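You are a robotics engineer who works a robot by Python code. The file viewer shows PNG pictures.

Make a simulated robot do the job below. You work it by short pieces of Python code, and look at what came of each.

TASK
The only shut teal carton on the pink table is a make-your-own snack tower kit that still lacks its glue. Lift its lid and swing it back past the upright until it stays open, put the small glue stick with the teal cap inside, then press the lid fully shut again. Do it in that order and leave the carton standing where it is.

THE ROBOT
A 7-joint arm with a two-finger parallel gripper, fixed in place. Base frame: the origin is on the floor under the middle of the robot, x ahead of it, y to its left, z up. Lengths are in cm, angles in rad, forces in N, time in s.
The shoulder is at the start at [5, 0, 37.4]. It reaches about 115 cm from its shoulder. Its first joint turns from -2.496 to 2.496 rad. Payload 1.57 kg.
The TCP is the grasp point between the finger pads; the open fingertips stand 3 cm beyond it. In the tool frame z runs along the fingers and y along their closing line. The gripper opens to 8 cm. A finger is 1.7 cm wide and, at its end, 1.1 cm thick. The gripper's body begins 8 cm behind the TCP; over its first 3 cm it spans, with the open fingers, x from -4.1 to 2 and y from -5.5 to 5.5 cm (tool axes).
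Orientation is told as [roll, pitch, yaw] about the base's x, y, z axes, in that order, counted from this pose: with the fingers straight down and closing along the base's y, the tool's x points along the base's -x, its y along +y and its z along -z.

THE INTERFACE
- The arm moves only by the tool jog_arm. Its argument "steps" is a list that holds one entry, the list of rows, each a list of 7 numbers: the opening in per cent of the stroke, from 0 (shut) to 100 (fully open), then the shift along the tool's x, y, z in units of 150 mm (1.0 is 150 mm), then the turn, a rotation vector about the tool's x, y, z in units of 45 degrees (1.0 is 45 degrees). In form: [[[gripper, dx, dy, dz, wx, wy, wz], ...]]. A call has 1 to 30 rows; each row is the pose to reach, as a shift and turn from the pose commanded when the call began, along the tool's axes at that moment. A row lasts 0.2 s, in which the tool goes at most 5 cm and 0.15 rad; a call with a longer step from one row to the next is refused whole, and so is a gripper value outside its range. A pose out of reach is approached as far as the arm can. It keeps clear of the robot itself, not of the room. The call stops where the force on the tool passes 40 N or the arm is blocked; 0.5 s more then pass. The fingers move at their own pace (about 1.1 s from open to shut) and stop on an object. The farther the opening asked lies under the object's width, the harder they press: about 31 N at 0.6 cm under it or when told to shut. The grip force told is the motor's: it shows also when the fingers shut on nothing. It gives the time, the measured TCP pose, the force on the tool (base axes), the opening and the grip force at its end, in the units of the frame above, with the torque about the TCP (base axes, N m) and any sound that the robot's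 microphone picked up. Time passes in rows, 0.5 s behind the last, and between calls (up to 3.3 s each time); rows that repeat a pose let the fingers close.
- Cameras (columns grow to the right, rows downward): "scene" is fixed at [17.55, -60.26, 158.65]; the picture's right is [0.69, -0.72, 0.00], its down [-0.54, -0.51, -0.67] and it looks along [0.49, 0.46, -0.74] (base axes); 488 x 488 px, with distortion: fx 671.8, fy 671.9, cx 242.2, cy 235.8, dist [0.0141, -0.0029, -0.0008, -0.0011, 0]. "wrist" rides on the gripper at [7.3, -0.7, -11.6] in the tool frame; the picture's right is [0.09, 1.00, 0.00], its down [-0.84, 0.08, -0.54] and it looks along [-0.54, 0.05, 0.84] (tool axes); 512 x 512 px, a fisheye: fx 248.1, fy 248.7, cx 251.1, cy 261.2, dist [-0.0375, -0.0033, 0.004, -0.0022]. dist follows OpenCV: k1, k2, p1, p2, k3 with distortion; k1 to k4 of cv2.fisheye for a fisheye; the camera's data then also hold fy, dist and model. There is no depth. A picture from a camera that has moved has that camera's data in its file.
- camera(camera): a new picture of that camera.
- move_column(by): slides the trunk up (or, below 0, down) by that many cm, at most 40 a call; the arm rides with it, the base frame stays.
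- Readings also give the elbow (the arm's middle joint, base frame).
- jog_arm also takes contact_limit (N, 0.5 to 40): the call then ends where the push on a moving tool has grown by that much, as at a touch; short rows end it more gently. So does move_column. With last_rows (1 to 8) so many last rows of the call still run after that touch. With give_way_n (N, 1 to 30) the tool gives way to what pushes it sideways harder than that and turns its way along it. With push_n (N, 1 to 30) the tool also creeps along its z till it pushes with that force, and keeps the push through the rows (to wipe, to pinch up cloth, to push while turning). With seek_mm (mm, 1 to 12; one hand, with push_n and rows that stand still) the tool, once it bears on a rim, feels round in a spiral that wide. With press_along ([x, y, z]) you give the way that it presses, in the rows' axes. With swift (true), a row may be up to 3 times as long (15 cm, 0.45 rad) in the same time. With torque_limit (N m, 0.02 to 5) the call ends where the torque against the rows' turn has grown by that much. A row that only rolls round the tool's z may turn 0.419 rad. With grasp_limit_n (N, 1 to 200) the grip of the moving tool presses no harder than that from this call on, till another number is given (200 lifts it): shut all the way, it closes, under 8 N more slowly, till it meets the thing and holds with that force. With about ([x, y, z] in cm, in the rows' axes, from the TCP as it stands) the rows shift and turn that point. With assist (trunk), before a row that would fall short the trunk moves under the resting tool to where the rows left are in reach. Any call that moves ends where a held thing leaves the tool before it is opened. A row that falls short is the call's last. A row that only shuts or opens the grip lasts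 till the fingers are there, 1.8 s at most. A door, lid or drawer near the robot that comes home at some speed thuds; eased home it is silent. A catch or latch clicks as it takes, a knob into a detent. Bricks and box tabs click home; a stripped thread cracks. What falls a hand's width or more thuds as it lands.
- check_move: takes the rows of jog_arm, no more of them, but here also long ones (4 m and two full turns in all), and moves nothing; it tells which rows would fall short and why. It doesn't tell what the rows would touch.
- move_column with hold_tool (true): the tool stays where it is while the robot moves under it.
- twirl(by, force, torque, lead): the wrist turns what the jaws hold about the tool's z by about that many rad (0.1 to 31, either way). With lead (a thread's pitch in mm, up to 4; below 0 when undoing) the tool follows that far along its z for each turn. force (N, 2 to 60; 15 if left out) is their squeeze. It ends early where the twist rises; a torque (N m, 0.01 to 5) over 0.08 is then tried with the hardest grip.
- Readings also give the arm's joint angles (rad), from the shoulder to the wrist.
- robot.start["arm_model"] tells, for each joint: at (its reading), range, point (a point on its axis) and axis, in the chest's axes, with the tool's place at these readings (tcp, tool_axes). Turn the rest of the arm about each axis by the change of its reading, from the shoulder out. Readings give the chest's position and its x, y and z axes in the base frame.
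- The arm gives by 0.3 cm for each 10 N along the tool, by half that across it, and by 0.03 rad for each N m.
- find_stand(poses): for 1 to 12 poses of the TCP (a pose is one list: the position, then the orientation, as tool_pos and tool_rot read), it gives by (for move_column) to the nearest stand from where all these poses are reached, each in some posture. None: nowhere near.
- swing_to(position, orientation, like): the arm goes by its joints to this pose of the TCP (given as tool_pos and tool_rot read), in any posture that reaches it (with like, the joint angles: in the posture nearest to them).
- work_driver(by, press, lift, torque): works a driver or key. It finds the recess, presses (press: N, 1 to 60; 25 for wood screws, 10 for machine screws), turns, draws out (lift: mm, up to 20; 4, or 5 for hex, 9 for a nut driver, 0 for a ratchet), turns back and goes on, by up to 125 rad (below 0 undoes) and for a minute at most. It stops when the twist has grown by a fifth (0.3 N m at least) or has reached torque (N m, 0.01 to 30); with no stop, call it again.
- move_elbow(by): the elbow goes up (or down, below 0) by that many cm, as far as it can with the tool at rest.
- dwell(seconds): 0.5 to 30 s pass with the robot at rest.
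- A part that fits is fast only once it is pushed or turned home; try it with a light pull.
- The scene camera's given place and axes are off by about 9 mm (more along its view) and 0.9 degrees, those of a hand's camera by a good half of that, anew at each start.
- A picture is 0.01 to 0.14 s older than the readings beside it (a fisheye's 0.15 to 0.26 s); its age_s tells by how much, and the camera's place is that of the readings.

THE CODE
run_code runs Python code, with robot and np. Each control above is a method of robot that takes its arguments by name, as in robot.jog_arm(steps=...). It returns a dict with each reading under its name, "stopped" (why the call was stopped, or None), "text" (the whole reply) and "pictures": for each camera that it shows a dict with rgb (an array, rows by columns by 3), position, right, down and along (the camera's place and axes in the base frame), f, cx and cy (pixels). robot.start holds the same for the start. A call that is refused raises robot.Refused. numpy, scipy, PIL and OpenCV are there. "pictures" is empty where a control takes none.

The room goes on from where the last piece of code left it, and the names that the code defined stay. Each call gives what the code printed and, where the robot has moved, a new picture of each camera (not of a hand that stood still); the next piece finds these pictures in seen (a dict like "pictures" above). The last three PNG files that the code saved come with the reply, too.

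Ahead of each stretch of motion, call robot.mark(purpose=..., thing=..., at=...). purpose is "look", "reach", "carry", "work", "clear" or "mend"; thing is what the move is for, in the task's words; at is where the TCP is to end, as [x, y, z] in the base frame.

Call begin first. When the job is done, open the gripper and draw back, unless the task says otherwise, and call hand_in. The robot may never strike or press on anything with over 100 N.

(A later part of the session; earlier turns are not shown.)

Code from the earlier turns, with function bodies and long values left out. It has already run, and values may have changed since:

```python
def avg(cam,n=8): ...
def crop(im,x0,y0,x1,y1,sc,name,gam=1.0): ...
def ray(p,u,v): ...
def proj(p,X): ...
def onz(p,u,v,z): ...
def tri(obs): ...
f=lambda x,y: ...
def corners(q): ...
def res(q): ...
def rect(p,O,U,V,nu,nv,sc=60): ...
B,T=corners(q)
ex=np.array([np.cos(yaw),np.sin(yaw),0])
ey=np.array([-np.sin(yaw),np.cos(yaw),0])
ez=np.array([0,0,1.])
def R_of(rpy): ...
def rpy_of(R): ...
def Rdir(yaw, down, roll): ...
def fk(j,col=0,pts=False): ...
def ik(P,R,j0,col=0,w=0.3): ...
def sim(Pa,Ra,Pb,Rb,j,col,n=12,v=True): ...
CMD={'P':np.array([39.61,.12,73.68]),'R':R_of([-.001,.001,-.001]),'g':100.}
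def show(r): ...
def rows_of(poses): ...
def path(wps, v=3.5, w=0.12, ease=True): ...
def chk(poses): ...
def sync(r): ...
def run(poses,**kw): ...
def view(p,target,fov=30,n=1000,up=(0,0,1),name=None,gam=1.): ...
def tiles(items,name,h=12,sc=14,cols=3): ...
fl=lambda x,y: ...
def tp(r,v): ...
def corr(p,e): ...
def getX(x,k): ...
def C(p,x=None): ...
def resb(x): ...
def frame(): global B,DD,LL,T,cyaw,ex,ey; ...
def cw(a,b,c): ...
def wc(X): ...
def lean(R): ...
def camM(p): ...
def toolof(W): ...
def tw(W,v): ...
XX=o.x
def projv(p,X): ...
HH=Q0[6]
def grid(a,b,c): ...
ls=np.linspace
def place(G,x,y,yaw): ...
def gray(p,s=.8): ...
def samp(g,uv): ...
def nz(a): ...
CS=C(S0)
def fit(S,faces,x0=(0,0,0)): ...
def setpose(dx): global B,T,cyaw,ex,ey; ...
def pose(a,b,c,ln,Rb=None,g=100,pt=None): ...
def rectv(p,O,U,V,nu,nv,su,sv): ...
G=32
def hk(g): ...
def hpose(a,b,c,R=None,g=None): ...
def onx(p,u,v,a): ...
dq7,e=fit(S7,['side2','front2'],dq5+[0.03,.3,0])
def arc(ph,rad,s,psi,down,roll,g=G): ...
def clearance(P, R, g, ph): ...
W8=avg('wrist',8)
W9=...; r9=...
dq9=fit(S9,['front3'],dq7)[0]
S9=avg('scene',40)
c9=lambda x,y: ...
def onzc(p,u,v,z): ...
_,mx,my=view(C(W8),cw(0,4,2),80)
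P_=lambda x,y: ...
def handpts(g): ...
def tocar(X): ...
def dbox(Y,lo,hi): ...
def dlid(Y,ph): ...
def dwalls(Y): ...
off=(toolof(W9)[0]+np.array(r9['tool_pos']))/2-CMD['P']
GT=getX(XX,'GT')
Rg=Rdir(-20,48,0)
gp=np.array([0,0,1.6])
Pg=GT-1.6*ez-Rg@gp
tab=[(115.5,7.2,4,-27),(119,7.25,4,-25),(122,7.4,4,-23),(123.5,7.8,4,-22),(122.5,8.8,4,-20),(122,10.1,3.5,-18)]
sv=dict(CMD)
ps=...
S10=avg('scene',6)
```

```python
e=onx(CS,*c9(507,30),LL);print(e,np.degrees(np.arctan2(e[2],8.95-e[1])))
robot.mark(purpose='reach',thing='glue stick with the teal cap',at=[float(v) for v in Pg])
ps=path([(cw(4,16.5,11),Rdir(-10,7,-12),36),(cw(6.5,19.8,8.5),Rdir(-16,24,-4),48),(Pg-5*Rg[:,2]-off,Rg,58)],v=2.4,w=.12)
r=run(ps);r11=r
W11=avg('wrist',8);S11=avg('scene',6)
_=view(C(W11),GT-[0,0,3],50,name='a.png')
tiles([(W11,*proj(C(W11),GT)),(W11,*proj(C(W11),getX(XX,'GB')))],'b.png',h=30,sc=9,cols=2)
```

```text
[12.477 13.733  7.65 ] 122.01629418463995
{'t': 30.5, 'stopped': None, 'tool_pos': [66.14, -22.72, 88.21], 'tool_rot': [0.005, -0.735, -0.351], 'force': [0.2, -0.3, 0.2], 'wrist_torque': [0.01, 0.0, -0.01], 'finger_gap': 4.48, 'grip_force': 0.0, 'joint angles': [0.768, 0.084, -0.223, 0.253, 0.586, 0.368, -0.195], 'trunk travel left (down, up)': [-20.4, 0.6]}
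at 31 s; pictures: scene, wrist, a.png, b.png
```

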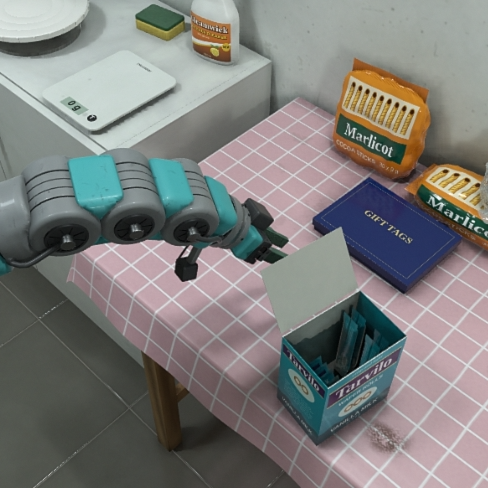

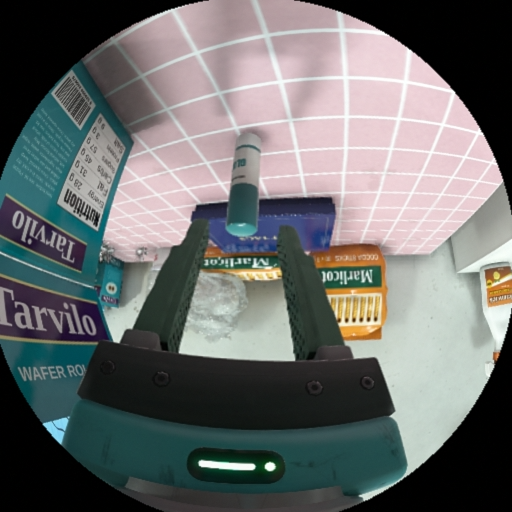

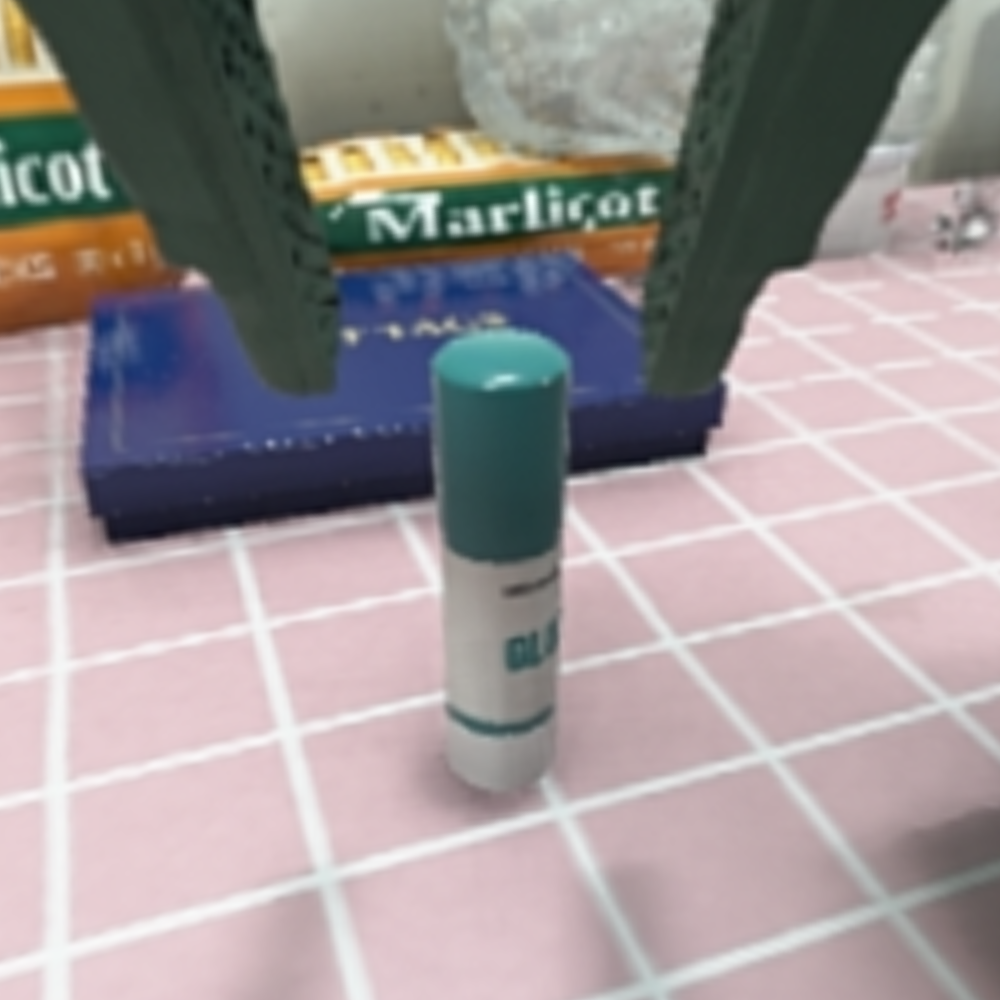

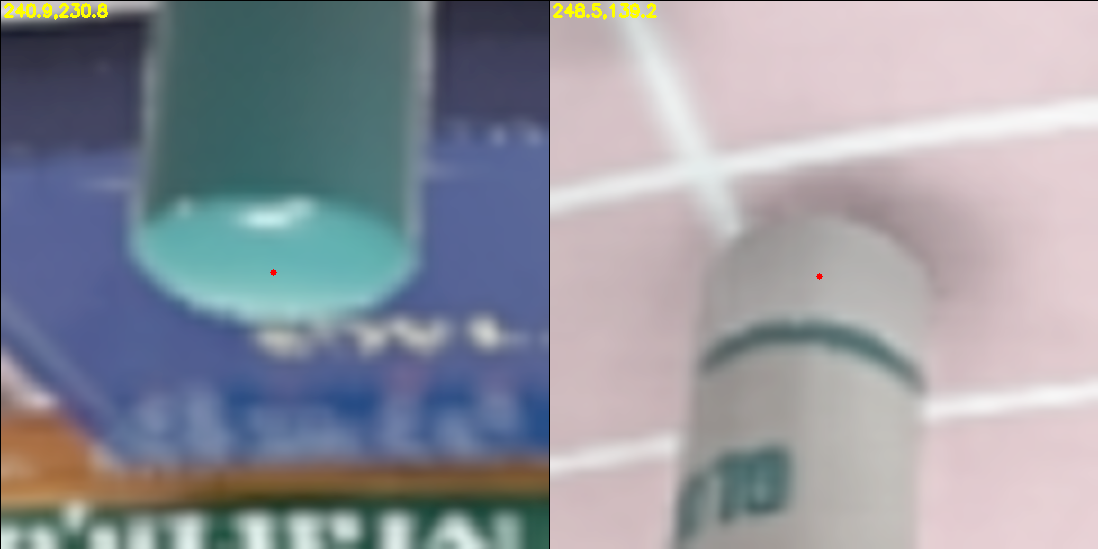

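```python
Pm,Rm=toolof(W11);gt=Rm.T@(GT-1.7*ez-Pm);print(gt)
_,mx,my=view(C(W11),GT-[0,0,3],50);P_=lambda x,y:(mx[y,x],my[y,x])
for uv in ((334,392),(648,394)):
    o_,d_=ray(C(W11),*P_(*uv));o_=Rm.T@(o_-Pm);d_=Rm.T@d_;print(o_+d_*(3-o_[2])/d_[2])
off=Pm-CMD['P']
Pt=CMD['P']+CMD['R']@(gt-gp)
ps=path([(Pt,Rg,50)],v=1.5)
ps+=[(Pt,Rg,0)]*3
r=run(ps,grasp_limit_n=15);r12=r
W12=avg('wrist',4)
_=view(C(W12),GT-[0,0,3],60,name='a.png')
```

```text
[ 0.038 -0.097  6.729]
[0.758 2.364 3.   ]
[ 0.765 -2.307  3.   ]
{'t': 33.7, 'stopped': None, 'tool_pos': [69.32, -24.1, 84.36], 'tool_rot': [-0.001, -0.728, -0.347], 'force': [0.2, 0.2, -0.1], 'wrist_torque': [-0.01, -0.01, 0.03], 'finger_gap': 2.35, 'grip_force': 14.1, 'joint angles': [0.761, 0.113, -0.237, 0.248, 0.574, 0.344, -0.182], 'trunk travel left (down, up)': [-20.4, 0.6]}
at 34 s; pictures: scene, wrist, a.png
```

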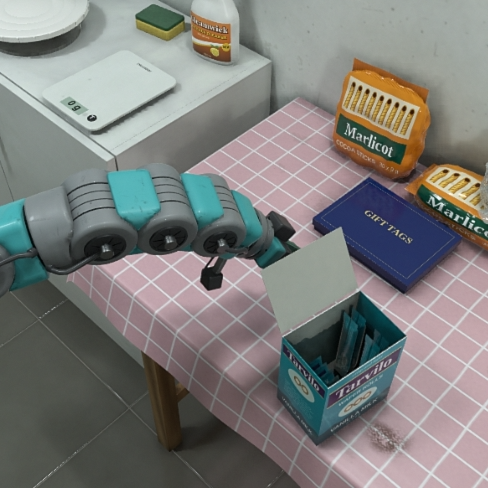

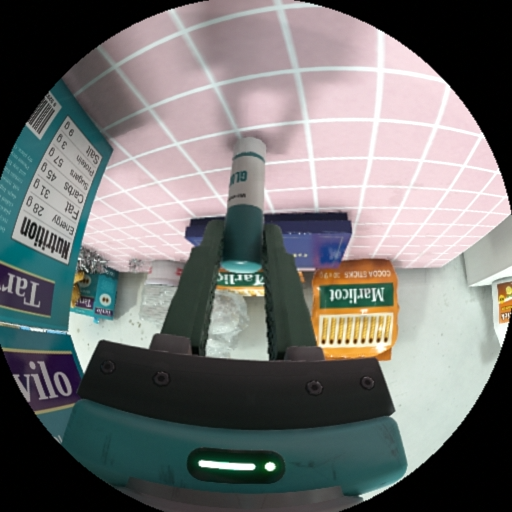

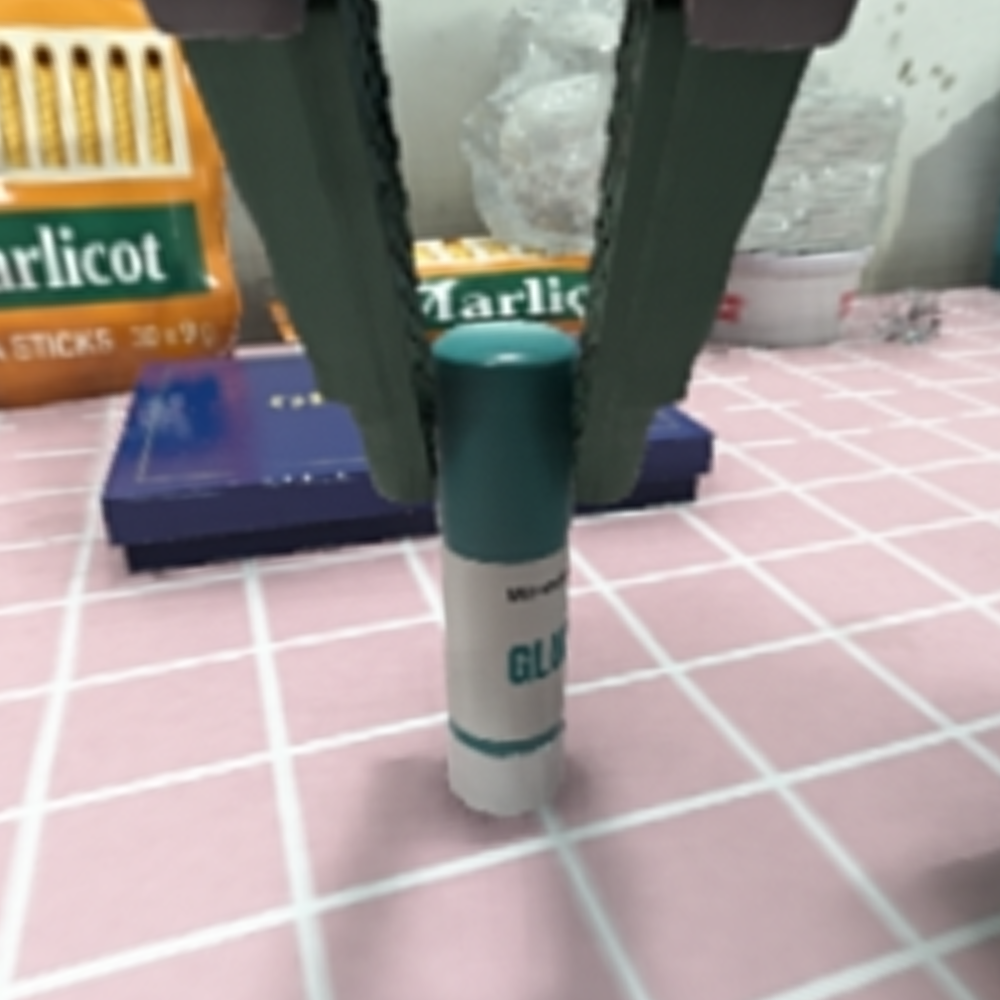

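```python
Pm,Rm=toolof(W12);off=(Pm+np.array(r12['tool_pos']))/2-CMD['P'];print(off)
GBt=Rm.T@(getX(XX,'GB')-Pm);GTt=Rm.T@(GT-Pm);GBt[1]=GTt[1]=0;print(GBt,GTt)
ga=(GTt-GBt)/np.linalg.norm(GTt-GBt);gy=np.array([0,1.,0]);gx=np.cross(gy,ga)
GP=np.array([GBt+h*ga+1.2*(np.cos(a)*gx+np.sin(a)*gy) for h in ls(0,9.6,17) for a in ls(0,2*np.pi,13)])
def gpose(a,b,c,yaw,d,g=0):
    R=Rdir(yaw,d,0);return (cw(a,b,c)-R@GBt-off,R,g)
def report(ps,j,gg=30):
    for P,R,g in ps:
        Y=tocar(handpts(max(g,gg))@R.T+P+off);Z=tocar(GP@R.T+P+off);j,e=ik(P+off,R,j,11)
        print(wc(P+off+R@GBt).round(1),'hand lid/wall',round(dlid(Y,122),2),round(dwalls(Y),2),'glue lid/wall/pack',round(dlid(Z,122),2),round(dwalls(Z),2),round(dbox(np.vstack([Y,Z]),[8.8,0,-15],[12,8.7,-1.3]),2),j.round(2),round(e,2))
cy=np.degrees(cyaw)
ps=path([gpose(13,20.8,-12,-20,48),gpose(2.5,19.5,-1.5,-18,42),gpose(-3.3,13.5,2.0,-15,38),gpose(-2.8,6.8,2.6,-13,35),gpose(5.5,4,2.2,cy-3,30)],v=3.2)
report(ps,np.array(r12['joint angles']));chk(ps)
dn=[gpose(6.5,4,-2,cy-3,37),gpose(6.8,4,-6,cy-3,43),gpose(7,4,-10,cy-3,47),gpose(7,4,-13.5,cy-3,49)]
report(dn,np.array([.7,.17,.1,.03,.46,.54,-.5]));chk(ps+dn)
```

```text
[ 0.14  -0.193  0.03 ]
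[5.323 0.    7.507] [-1.064  0.     0.332]
[ 13.8  20.6 -14.2] hand lid/wall 2.4 7.38 glue lid/wall/pack 11.28 10.76 7.92 [ 0.64  0.18 -0.15  0.08  0.28  0.5   0.05] 0.02
[ 13.   20.8 -12.1] hand lid/wall 2.3 7.94 glue lid/wall/pack 10.28 10.91 9.18 [ 0.62  0.17 -0.14  0.07  0.27  0.52  0.06] 0.0
[11.7 20.8 -9.6] hand lid/wall 2.21 8.69 glue lid/wall/pack 8.99 10.9 9.61 [ 0.64  0.15 -0.13  0.09  0.29  0.52  0.04] 0.0
[ 9.8 20.6 -7.3] hand lid/wall 2.38 9.47 glue lid/wall/pack 7.66 10.74 9.6 [ 0.65  0.12 -0.13  0.11  0.33  0.5  -0.  ] 0.0
[ 7.5 20.4 -5.2] hand lid/wall 2.85 9.45 glue lid/wall/pack 6.33 10.46 9.86 [ 0.67  0.09 -0.12  0.14  0.36  0.49 -0.06] 0.0
[ 5.  20.  -3.3] hand lid/wall 3.89 9.53 glue lid/wall/pack 5.34 10.09 10.71 [ 0.68  0.06 -0.11  0.17  0.38  0.48 -0.11] 0.0
[ 2.7 19.6 -1.7] hand lid/wall 3.4 9.79 glue lid/wall/pack 4.79 9.65 11.24 [ 0.69  0.04 -0.09  0.19  0.38  0.47 -0.16] 0.0
[ 0.5 18.5 -0.2] hand lid/wall 2.46 9.71 glue lid/wall/pack 3.79 8.6 11.78 [ 0.7   0.02 -0.06  0.21  0.39  0.47 -0.24] 0.0
[-1.8 16.4  1. ] hand lid/wall 2.0 9.52 glue lid/wall/pack 2.74 6.81 12.17 [ 0.74  0.01 -0.03  0.22  0.39  0.47 -0.33] 0.0
[-3.2 14.   1.9] hand lid/wall 3.72 9.67 glue lid/wall/pack 2.88 5.37 12.41 [ 0.77  0.    0.01  0.23  0.38  0.47 -0.41] 0.0
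[-3.4 11.3  2.3] hand lid/wall 3.97 9.63 glue lid/wall/pack 2.24 3.93 11.89 [ 0.8   0.01  0.04  0.22  0.38  0.47 -0.48] 0.0
[-3.   7.9  2.5] hand lid/wall 5.27 9.71 glue lid/wall/pack 2.73 3.38 11.44 [ 0.83  0.03  0.07  0.2   0.39  0.49 -0.54] 0.0
[-2.1  5.8  2.6] hand lid/wall 6.26 9.42 glue lid/wall/pack 3.58 3.06 10.58 [ 0.84  0.05  0.08  0.19  0.4   0.49 -0.57] 0.0
[0.8 4.5 2.5] hand lid/wall 6.4 8.72 glue lid/wall/pack 4.08 2.21 7.99 [ 0.83  0.07  0.08  0.16  0.42  0.48 -0.56] 0.0
[3.9 4.  2.3] hand lid/wall 6.61 8.65 glue lid/wall/pack 4.36 3.3 5.48 [ 0.81  0.09  0.07  0.13  0.43  0.48 -0.52] 0.0
[5.5 4.  2.2] hand lid/wall 6.57 8.5 glue lid/wall/pack 4.32 3.48 4.44 [ 0.8   0.11  0.07  0.12  0.43  0.48 -0.5 ] 0.0
16 every row is in reach
[ 6.5  4.  -2. ] hand lid/wall 4.46 4.59 glue lid/wall/pack 3.7 2.7 1.12 [ 0.73  0.14  0.07  0.08  0.34  0.53 -0.43] 0.0
[ 6.8  4.  -6. ] hand lid/wall 2.62 1.65 glue lid/wall/pack 3.68 2.7 0.81 [ 0.73  0.17  0.05  0.05  0.31  0.57 -0.4 ] 0.0
[  7.   4. -10.] hand lid/wall 1.29 1.24 glue lid/wall/pack 3.72 2.7 0.24 [ 0.72  0.18  0.04  0.06  0.29  0.56 -0.4 ] 0.0
[  7.    4.  -13.5] hand lid/wall 0.07 0.59 glue lid/wall/pack 5.37 2.7 0.0 [ 0.72  0.18  0.03  0.09  0.28  0.53 -0.43] 0.0
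20 every row is in reach
at 34 s; pictures: scene, wrist
```

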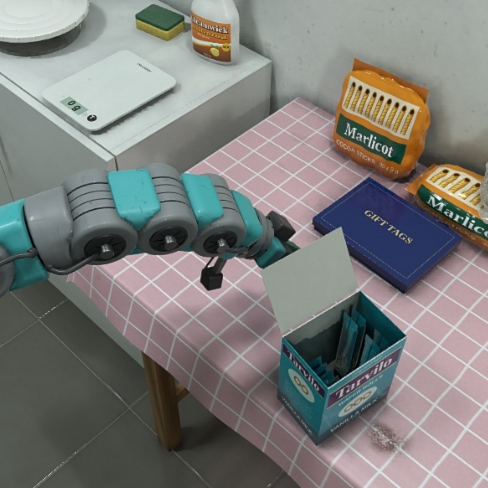

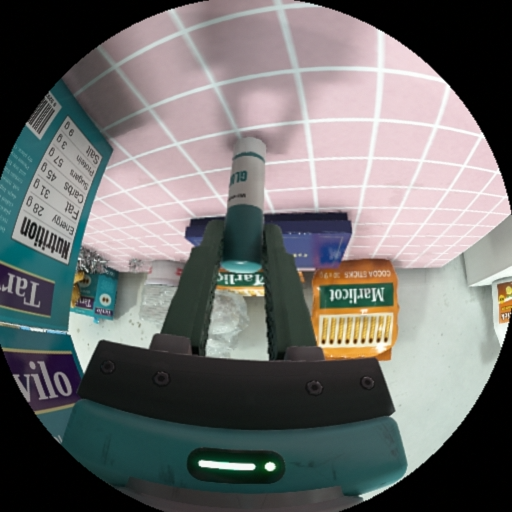

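```python
ps=path([gpose(13,20.8,-12,-20,48),gpose(2.5,19.7,-1.5,-18,43),gpose(-3.4,13.8,2.0,-15,40),gpose(-2.7,6.6,2.5,-13,39),gpose(5.5,3.4,1.6,cy,39)],v=3.2)
report(ps[-5:],np.array([.8,.01,.04,.22,.38,.47,-.48]))
t=robot.check_move(steps=[rows_of(ps)])['text'];print(t)
if 'every row' in t:
    robot.mark(purpose='carry',thing='glue stick with the teal cap',at=[float(v) for v in gpose(6.5,3.2,-14,cy,50)[0]])
    r=run(ps);r13=r
    W13=avg('wrist',24);S13=avg('scene',6)
    _=view(C(W13),cw(5,4,-3),50,name='a.png',gam=.6)
    crop(S13['rgb'],240,220,420,450,5,'c.png',.8)
    print(wc(C(W13)['position']))
```

```text
[-2.8  7.2  2.5] hand lid/wall 5.35 9.46 glue lid/wall/pack 2.94 3.14 11.18 [ 0.83  0.05  0.05  0.16  0.39  0.53 -0.49] 0.0
[-1.8  5.2  2.4] hand lid/wall 6.3 9.07 glue lid/wall/pack 3.8 2.69 10.17 [ 0.84  0.08  0.06  0.12  0.41  0.56 -0.5 ] 0.0
[1.1 3.9 2.1] hand lid/wall 6.76 8.46 glue lid/wall/pack 4.36 1.96 7.48 [ 0.82  0.13  0.06  0.05  0.42  0.6  -0.44] 0.01
[4.  3.5 1.8] hand lid/wall 6.97 8.18 glue lid/wall/pack 4.62 2.82 4.89 [ 0.73  0.17  0.09 -0.03  0.39  0.65 -0.38] 0.84
[5.5 3.4 1.6] hand lid/wall 6.93 7.98 glue lid/wall/pack 4.6 2.64 3.75 [ 0.72  0.18  0.09 -0.03  0.38  0.64 -0.38] 1.53
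every row is in reach
{'t': 37.4, 'stopped': None, 'tool_pos': [56.15, -39.02, 100.96], 'tool_rot': [-0.003, -0.891, -0.196], 'force': [-1.0, 0.3, 0.0], 'wrist_torque': [0.01, 0.02, -0.01], 'finger_gap': 2.35, 'grip_force': 14.1, 'joint angles': [0.827, 0.138, 0.03, 0.138, 0.457, 0.478, -0.555], 'trunk travel left (down, up)': [-20.4, 0.6]}
[-10.584   3.252  12.274]
at 37 s; pictures: scene, wrist, a.png, c.png
```

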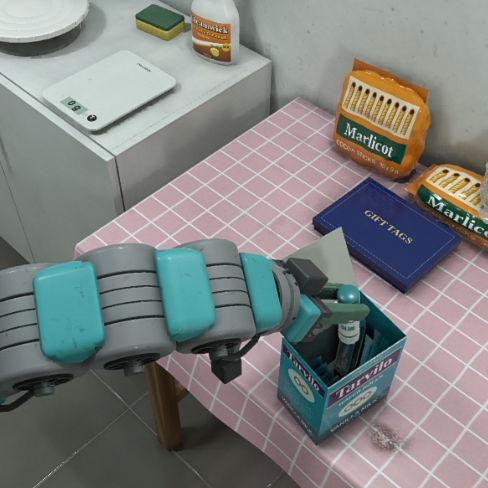

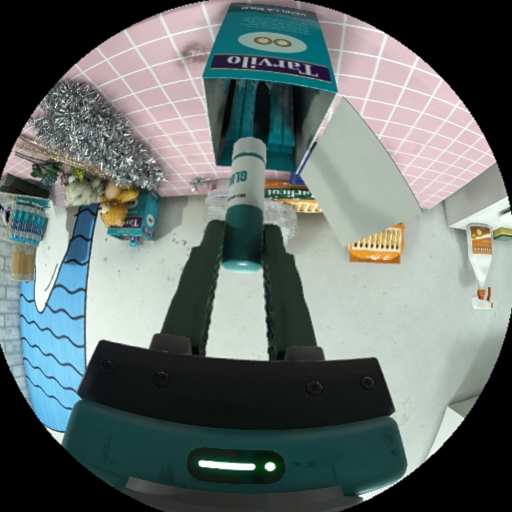

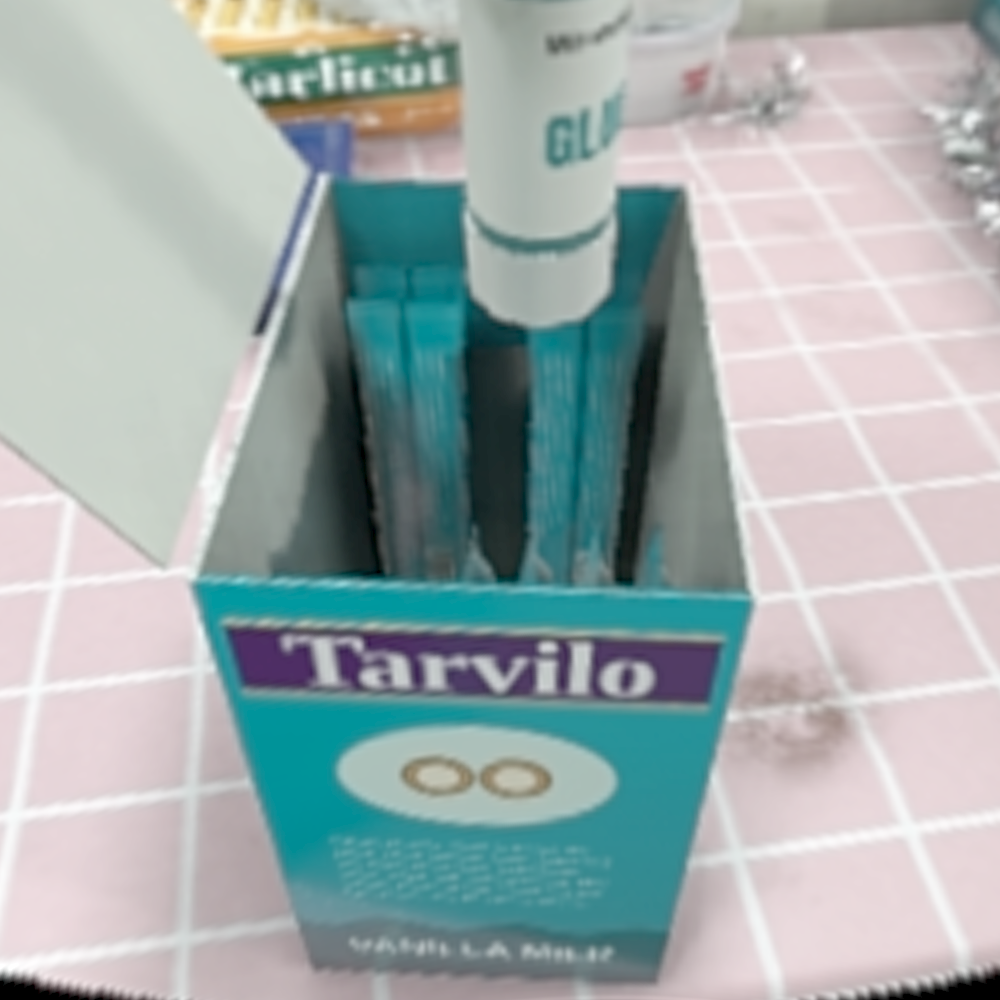

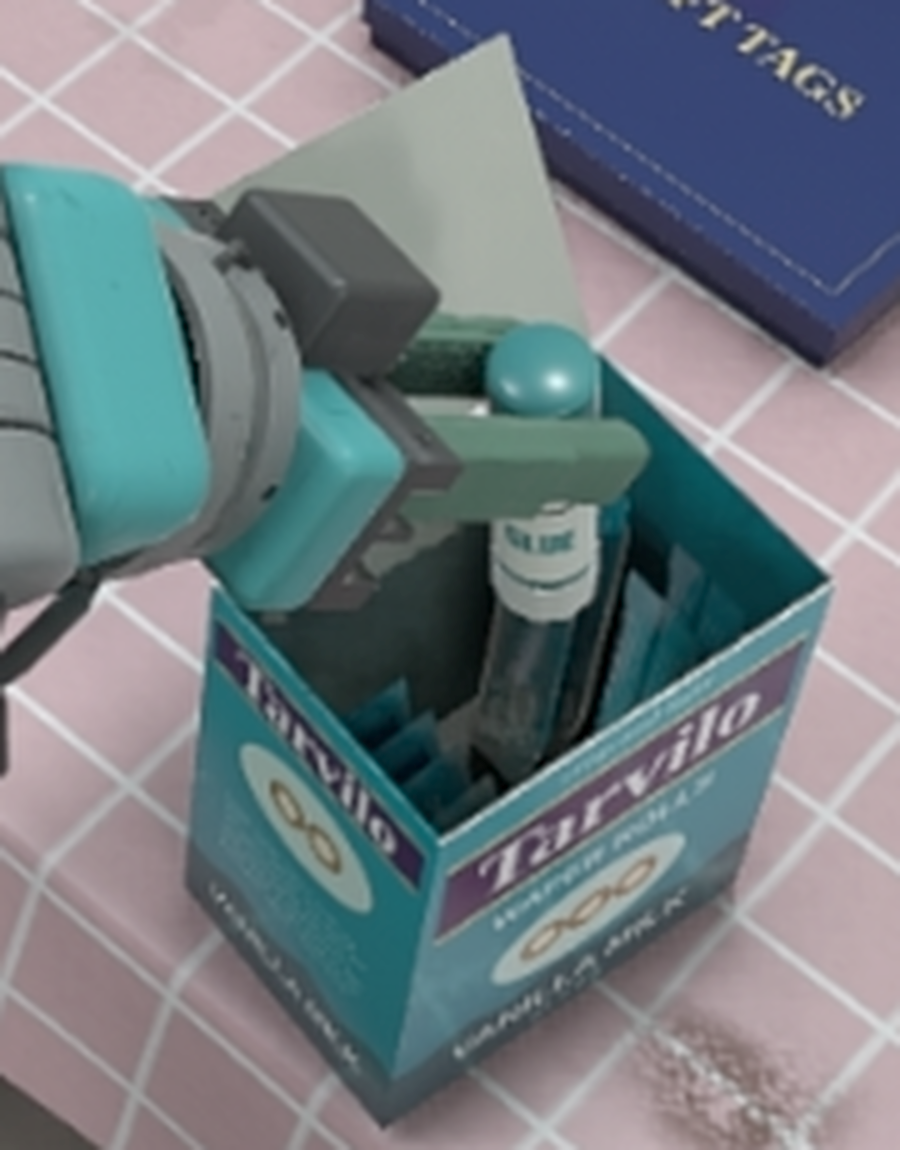

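```python
_,mx,my=view(C(W13),cw(5,4,-3),50);P_=lambda x,y:(mx[y,x],my[y,x])
for a,b in (((475,525),(403,680)),((538,522),(432,712)),((660,522),(487,778)),((592,527),(487,778))):
    X,e=tri([(C(W13),*P_(*a)),(CS,*c9(*b))]);print(wc(X),e)
print([onzc(C(W13),*P_(*u),-.1) for u in((194,578),(752,596),(326,178),(686,187))])
print(wc(tw(W13,GBt)),toolof(W13)[0]-CMD['P'],np.array(r13['tool_pos'])-CMD['P'])
_=view(C(W13),cw(3,3,-2),22,name='a.png',gam=.6)
```

```text
[ 2.538  4.326 -1.217] [np.float64(0.0060374138471868035), np.float64(0.006037413847185309)]
[ 2.514  3.203 -1.092] [np.float64(0.02201276517085061), np.float64(0.02201276517084372)]
[ 2.447  1.067 -0.99 ] [np.float64(0.0798661497019191), np.float64(0.0798661497019341)]
[ 3.424  1.933 -2.524] [np.float64(0.40198707723924765), np.float64(0.40198707723927285)]
[array([ 0.105,  8.469, -0.1  ]), array([ 0.152, -0.046, -0.1  ]), array([12.783,  8.519, -0.1  ]), array([12.756, -0.005, -0.1  ])]
[5.527 3.347 1.692] [ 0.144 -0.228  0.118] [ 0.051 -0.159  0.048]
at 37 s; pictures: a.png
```

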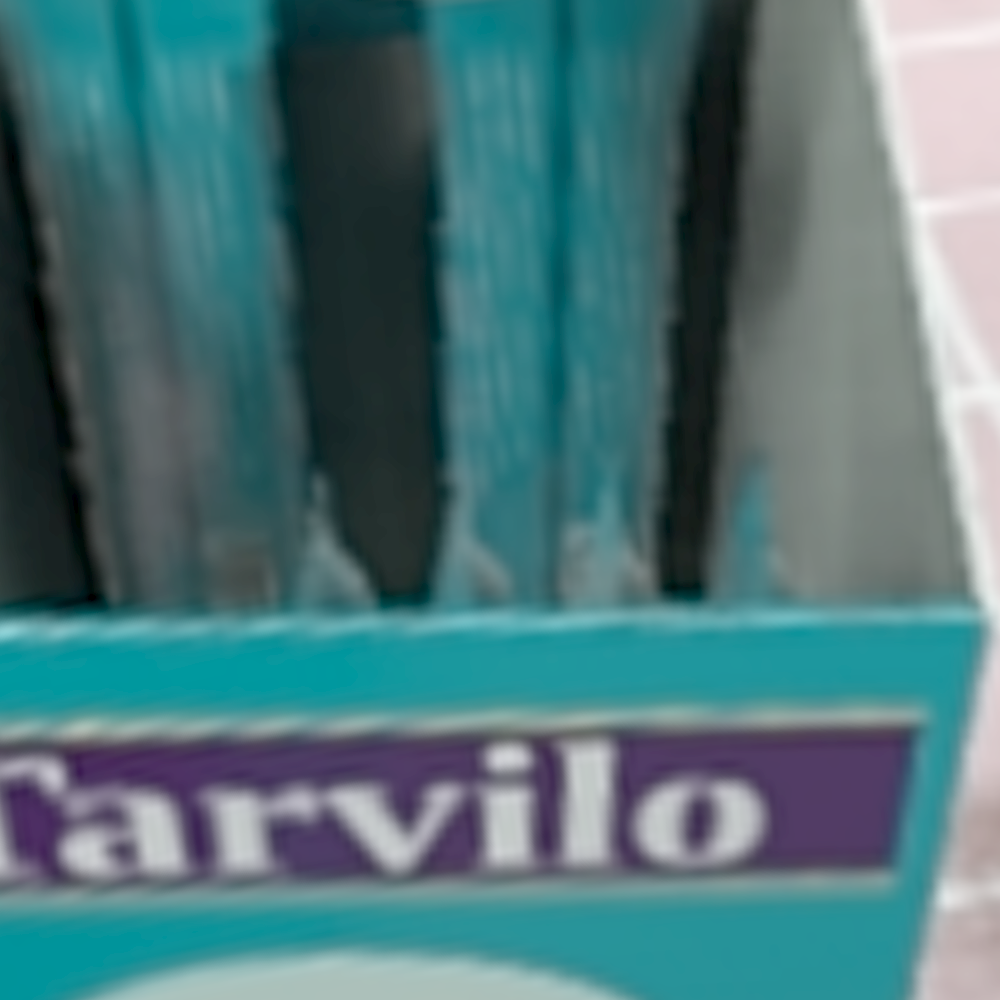

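```python
off=np.array([.1,-.19,.08])
def ppose(a,b,c,psi,d,g=0):
    R=Rdir(cy+psi,d,0);return (cw(a,b,c)-R@gp-off,R,g)
def rep2(ps,gg=30):
    for P,R,g in ps:
        Y=tocar(handpts(max(g,gg))@R.T+P+off);Z=tocar(GP@R.T+P+off);A=np.vstack([Y,Z])
        print(wc(P+off+R@gp).round(1),wc(P+off+R@GBt).round(1),'lid',round(dlid(Y,122),2),'wall',round(dwalls(A),2),'far',round(dbox(A,[8.85,0,-15],[12,8.7,-1.3]),2),'near',round(dbox(A,[0,.5,-15],[2.55,4.9,-1.1]),2))
for dd in (54,57,60):
    zz=-1.1+1.2/np.cos(np.radians(dd))-4.45*np.tan(np.radians(dd))
    ps=path([ppose(6.2,3.9,4.5,3,dd-11),ppose(6.9,4.15,-1,5,dd-4),ppose(7.0,4.15,zz,5,dd)],v=1.8,w=.06)
    print(dd);rep2(ps[-4:],37);chk(ps)
```

```text
54
[ 6.9  4.2 -1.7] [ 6.6  4.1 -9.7] lid 1.81 wall 0.87 far 0.15 near 2.11
[ 7.   4.2 -3.4] [  6.4   4.1 -11.3] lid 1.72 wall 0.77 far 0.11 near 1.27
[ 7.   4.2 -4.6] [  6.3   4.1 -12.5] lid 1.13 wall 0.7 far 0.11 near 0.69
[ 7.   4.1 -5.2] [  6.2   4.1 -13.1] lid 0.85 wall 0.67 far 0.12 near 0.45
11 every row is in reach
57
[ 6.9  4.2 -2.2] [  6.1   4.1 -10.1] lid 1.82 wall 0.86 far 0.17 near 2.05
[ 7.   4.2 -3.9] [  6.    4.1 -11.8] lid 1.47 wall 0.77 far 0.14 near 1.24
[ 7.   4.2 -5.2] [  5.8   4.1 -13. ] lid 0.86 wall 0.71 far 0.14 near 0.68
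[ 7.   4.1 -5.7] [  5.8   4.  -13.6] lid 0.6 wall 0.67 far 0.16 near 0.45
11 every row is in reach
60
[ 7.   4.2 -3. ] [  5.7   4.1 -10.9] lid 1.85 wall 0.84 far 0.19 near 1.82
[ 7.   4.2 -4.6] [  5.5   4.  -12.4] lid 1.15 wall 0.76 far 0.17 near 1.11
[ 7.   4.2 -5.8] [  5.4   4.  -13.6] lid 0.55 wall 0.7 far 0.18 near 0.63
[ 7.   4.1 -6.4] [  5.3   4.  -14.2] lid 0.28 wall 0.67 far 0.19 near 0.47
12 every row is in reach
at 37 s; pictures: scene, wrist
```

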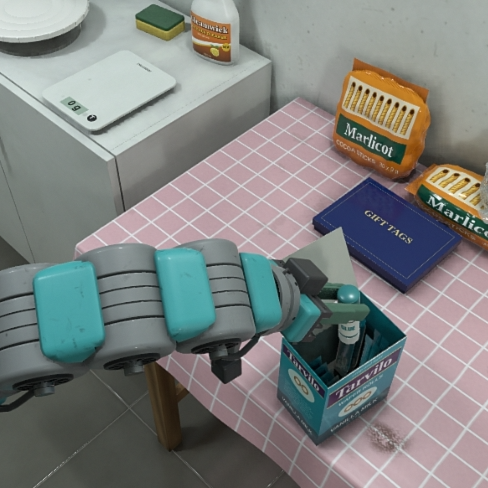

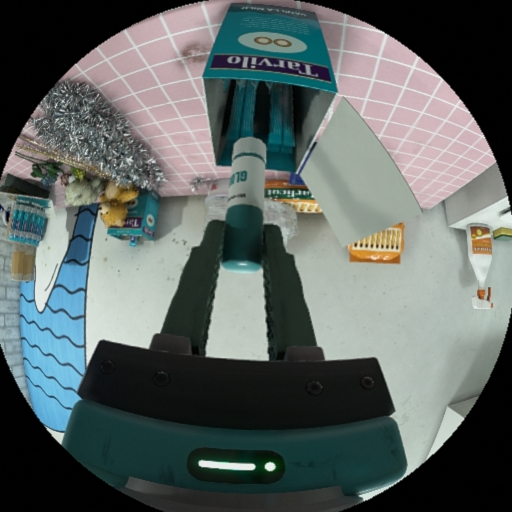

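```python
end=ppose(6.85,4.05,-5.65,5,57)
robot.mark(purpose='carry',thing='glue stick with the teal cap',at=[float(v) for v in end[0]+off])
ps=path([ppose(6.1,3.85,4.5,3,46),ppose(6.75,4.05,-2.2,5,55)],v=2.0,w=.06)
rep2(ps)
r=run(ps)
r=run(path([end],v=.6),contact_limit=3);r14=r
W14=avg('wrist',6);S14=avg('scene',10)
crop(S14['rgb'],260,270,420,450,6,'c.png',.7)
print(wc(tw(W14,GBt)),fit(S14,['front3'],dq9))
```

```text
[4.5 3.5 8.9] [5.6 3.5 1. ] lid 6.56 wall 2.4 far 3.2 near 2.72
[5.2 3.6 7.5] [ 6.   3.6 -0.4] lid 5.71 wall 2.32 far 1.97 near 2.35
[5.8 3.8 5.7] [ 6.3  3.8 -2.2] lid 4.59 wall 2.49 far 1.33 near 2.49
[6.2 3.9 3.9] [ 6.4  3.9 -4.1] lid 3.5 wall 2.58 far 1.29 near 2.54
[6.5 4.  1.9] [ 6.3  3.9 -6. ] lid 2.66 wall 1.61 far 1.27 near 2.54
[ 6.7  4.  -0. ] [ 6.1  4.  -7.9] lid 2.44 wall 1.32 far 0.84 near 2.38
[ 6.8  4.  -1.5] [ 5.9  4.  -9.4] lid 2.22 wall 1.07 far 0.39 near 2.18
[ 6.7  4.  -2.2] [  5.8   4.  -10.1] lid 2.21 wall 1.04 far 0.41 near 1.89
{'t': 40.1, 'stopped': None, 'tool_pos': [59.0, -39.02, 89.59], 'tool_rot': [-0.002, -0.615, -0.112], 'force': [0.1, 0.2, -1.1], 'wrist_torque': [-0.02, 0.01, 0.02], 'finger_gap': 2.35, 'grip_force': 14.2, 'joint angles': [0.822, 0.188, -0.01, 0.122, 0.398, 0.529, -0.585], 'trunk travel left (down, up)': [-20.4, 0.6]}
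{'t': 42.3, 'stopped': None, 'tool_pos': [59.19, -39.13, 86.02], 'tool_rot': [-0.001, -0.575, -0.112], 'force': [0.0, -0.1, 0.4], 'wrist_torque': [0.0, 0.01, -0.03], 'finger_gap': 2.35, 'grip_force': 13.9, 'joint angles': [0.819, 0.183, -0.019, 0.152, 0.382, 0.504, -0.613], 'trunk travel left (down, up)': [-20.4, 0.6]}
[  5.595   3.998 -13.556] (array([-0.076,  0.638, -0.071]), np.float64(0.20771241281826205))
at 42 s; pictures: scene, wrist, c.png
```

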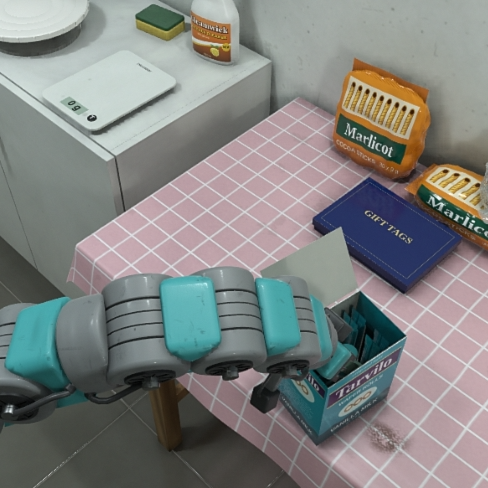

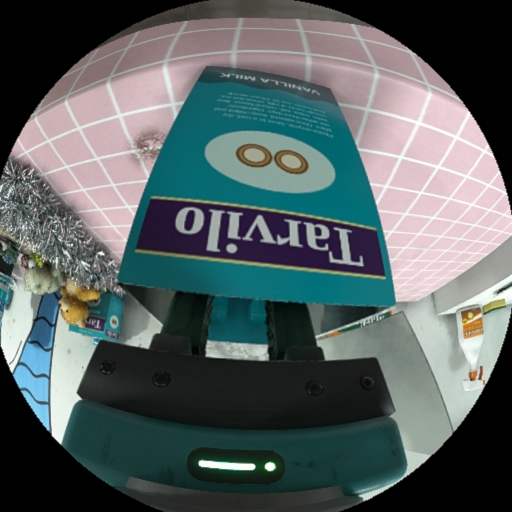

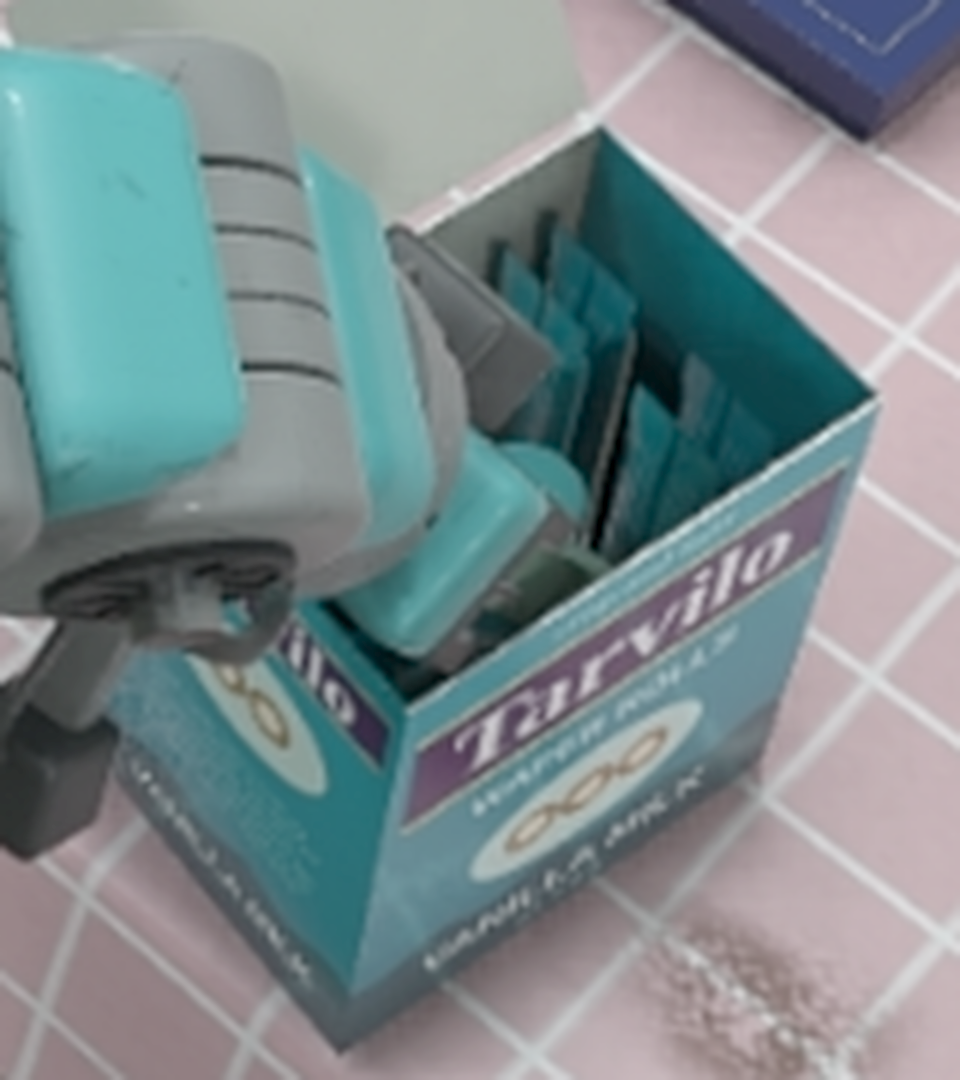

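```python
def fingerpts(g):
    h=g*.04
    return np.vstack([grid([-.85,.85],[s*h,s*(h+.6)],[3]) for s in(-1,1)]+[grid([-.8,.8],[s*(h+1.1)],[2.6,0]) for s in(-1,1)]+[grid([-.85,.85],[s*(h+1.4)],[0,-2]) for s in(-1,1)])
def cpose(ph,gap,psi,d,rad=6.4,s=5.,g=0):
    R=Rdir(cy+psi,d,0);a=np.radians(ph);u=-np.cos(a)*ey+np.sin(a)*ez;n=np.sin(a)*ey+np.cos(a)*ez
    H=cw(s,8.85,.0);F=fingerpts(g)@R.T;tipc=R@np.array([0,0,2.8])
    P=H+u*rad-tipc;P+=n*(gap+.1-((F+P-H)@n).min())
    return (P-off,R,g)
def tpose(a,b,c,psi,d,g):
    R=Rdir(cy+psi,d,0);return (cw(a,b,c)-R@np.array([0,0,3.])-off,R,g)
sv=dict(CMD);CMD['g']=39
out=path([ppose(5.9,4.0,-1.5,5,55,39),ppose(3.2,4.3,3.2,2,47,39),tpose(-1.8,8,4.3,-6,35,25),tpose(-1.8,13.5,4.3,-14,22,8),tpose(1,15.3,4.1,-19,13,0),cpose(122,.9,-22,10)],v=2.6,w=.11)
CMD.update(sv)
for P,R,g in out:
    Y=tocar(handpts(39 if g>10 else 20)@R.T+P+off);print(wc(P+off+R@np.array([0,0,3.])).round(1),round(g),'lid',round(dlid(Y,122),2),'wall',round(dwalls(Y),2),'far',round(dbox(Y,[8.85,0,-15],[12,8.7,-1.3]),2),'near',round(dbox(Y,[0,.5,-15],[2.55,4.9,-1.1]),2),'low',round(Y[:,2].min(),1))
chk(out)
```

```text
[ 7.5  4.1 -5.9] 39 lid 1.26 wall 0.52 far 0.4 near 0.64 low -6.4
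[ 7.1  4.1 -4.1] 39 lid 1.93 wall 0.6 far 0.79 near 1.21 low -4.6
[ 6.4  4.1 -1.8] 39 lid 2.0 wall 0.73 far 1.53 near 1.88 low -2.3
[5.3 4.1 0.7] 39 lid 2.16 wall 1.36 far 3.76 near 2.5 low 0.2
[3.9 4.4 2.3] 38 lid 2.53 wall 2.35 far 5.97 near 2.95 low 1.7
[1.8 5.1 3.2] 34 lid 2.37 wall 2.74 far 8.25 near 3.72 low 2.6
[-0.5  6.4  3.9] 29 lid 1.87 wall 3.41 far 10.51 near 4.53 low 3.3
[-1.8  8.   4.3] 25 lid 1.61 wall 4.28 far 11.84 near 5.38 low 3.6
[-2.  10.2  4.4] 18 lid 1.23 wall 4.52 far 12.39 near 6.18 low 3.3
[-2.  12.6  4.3] 12 lid 1.99 wall 4.78 far 12.71 near 7.52 low 1.8
[-1.4 14.   4.2] 6 lid 1.6 wall 5.43 far 12.56 near 8.93 low 0.2
[ 0.4 15.1  4.1] 1 lid 0.99 wall 5.73 far 11.37 near 9.56 low -1.4
[ 2.4 15.2  4.1] 0 lid 1.07 wall 5.82 far 9.84 near 9.67 low -2.1
[ 4.2 14.6  4.2] 0 lid 0.52 wall 5.33 far 8.28 near 9.17 low -2.4
[ 5.2 14.1  4.2] 0 lid 0.09 wall 4.98 far 7.46 near 8.9 low -2.5
15 every row is in reach
at 42 s; pictures: scene, wrist
```

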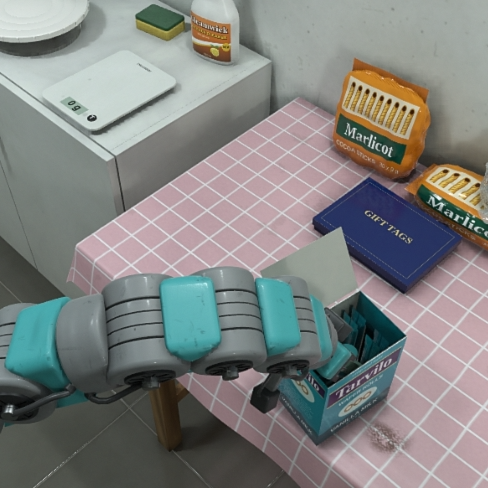

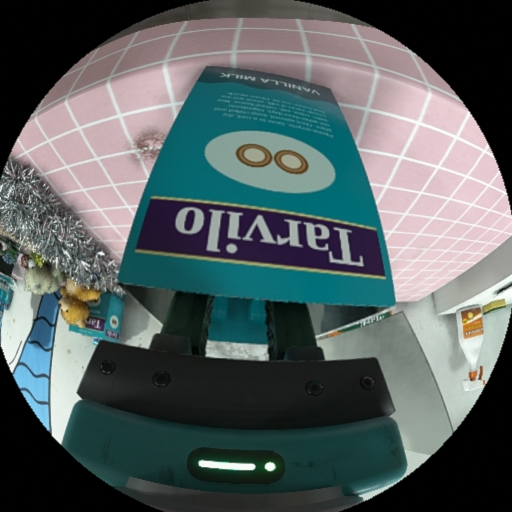

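```python
w=ppose(3.2,4.3,3.2,2,47,38)
robot.mark(purpose='clear',thing='glue stick with the teal cap',at=[float(v) for v in w[0]+off])
rel=[(CMD['P'],CMD['R'],38)]*2
CMD['g']=38
r=run(rel+path([ppose(5.9,4.0,-1.5,5,55,38),w],v=2.4,w=.1))
if not r['stopped']:
    e=cpose(122,.9,-22,10)
    robot.mark(purpose='reach',thing='back of the open lid',at=[float(v) for v in e[0]+off])
    r=run(path([tpose(-2,8,4.3,-6,35,15),tpose(-2,13.5,4.3,-14,22,0),tpose(1,15.4,4.1,-19,13,0),e],v=2.6,w=.11))
W15=avg('wrist',4);S15=avg('scene',16)
crop(S15['rgb'],240,220,420,450,5,'c.png',.65)
print(fit(S15,['front3'],dq9))
```

```text
{'t': 45.1, 'stopped': None, 'tool_pos': [55.52, -37.93, 94.77], 'tool_rot': [0.007, -0.752, -0.163], 'force': [-0.2, 0.5, 0.5], 'wrist_torque': [-0.01, -0.01, -0.02], 'finger_gap': 3.08, 'grip_force': 0.1, 'joint angles': [0.798, 0.127, 0.031, 0.176, 0.394, 0.48, -0.609], 'trunk travel left (down, up)': [-20.4, 0.6]}
{'t': 48.3, 'stopped': None, 'tool_pos': [57.99, -27.21, 95.09], 'tool_rot': [0.005, -1.393, -0.585], 'force': [0.5, -0.1, -0.4], 'wrist_torque': [0.0, 0.0, 0.0], 'finger_gap': 0.0, 'grip_force': 23.9, 'joint angles': [0.464, -0.042, -0.086, 0.489, 0.703, -0.03, -0.515], 'trunk travel left (down, up)': [-20.4, 0.6]}
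(array([-0.076,  0.638, -0.071]), np.float64(0.20436068769184265))
at 48 s; pictures: scene, wrist, c.png
```

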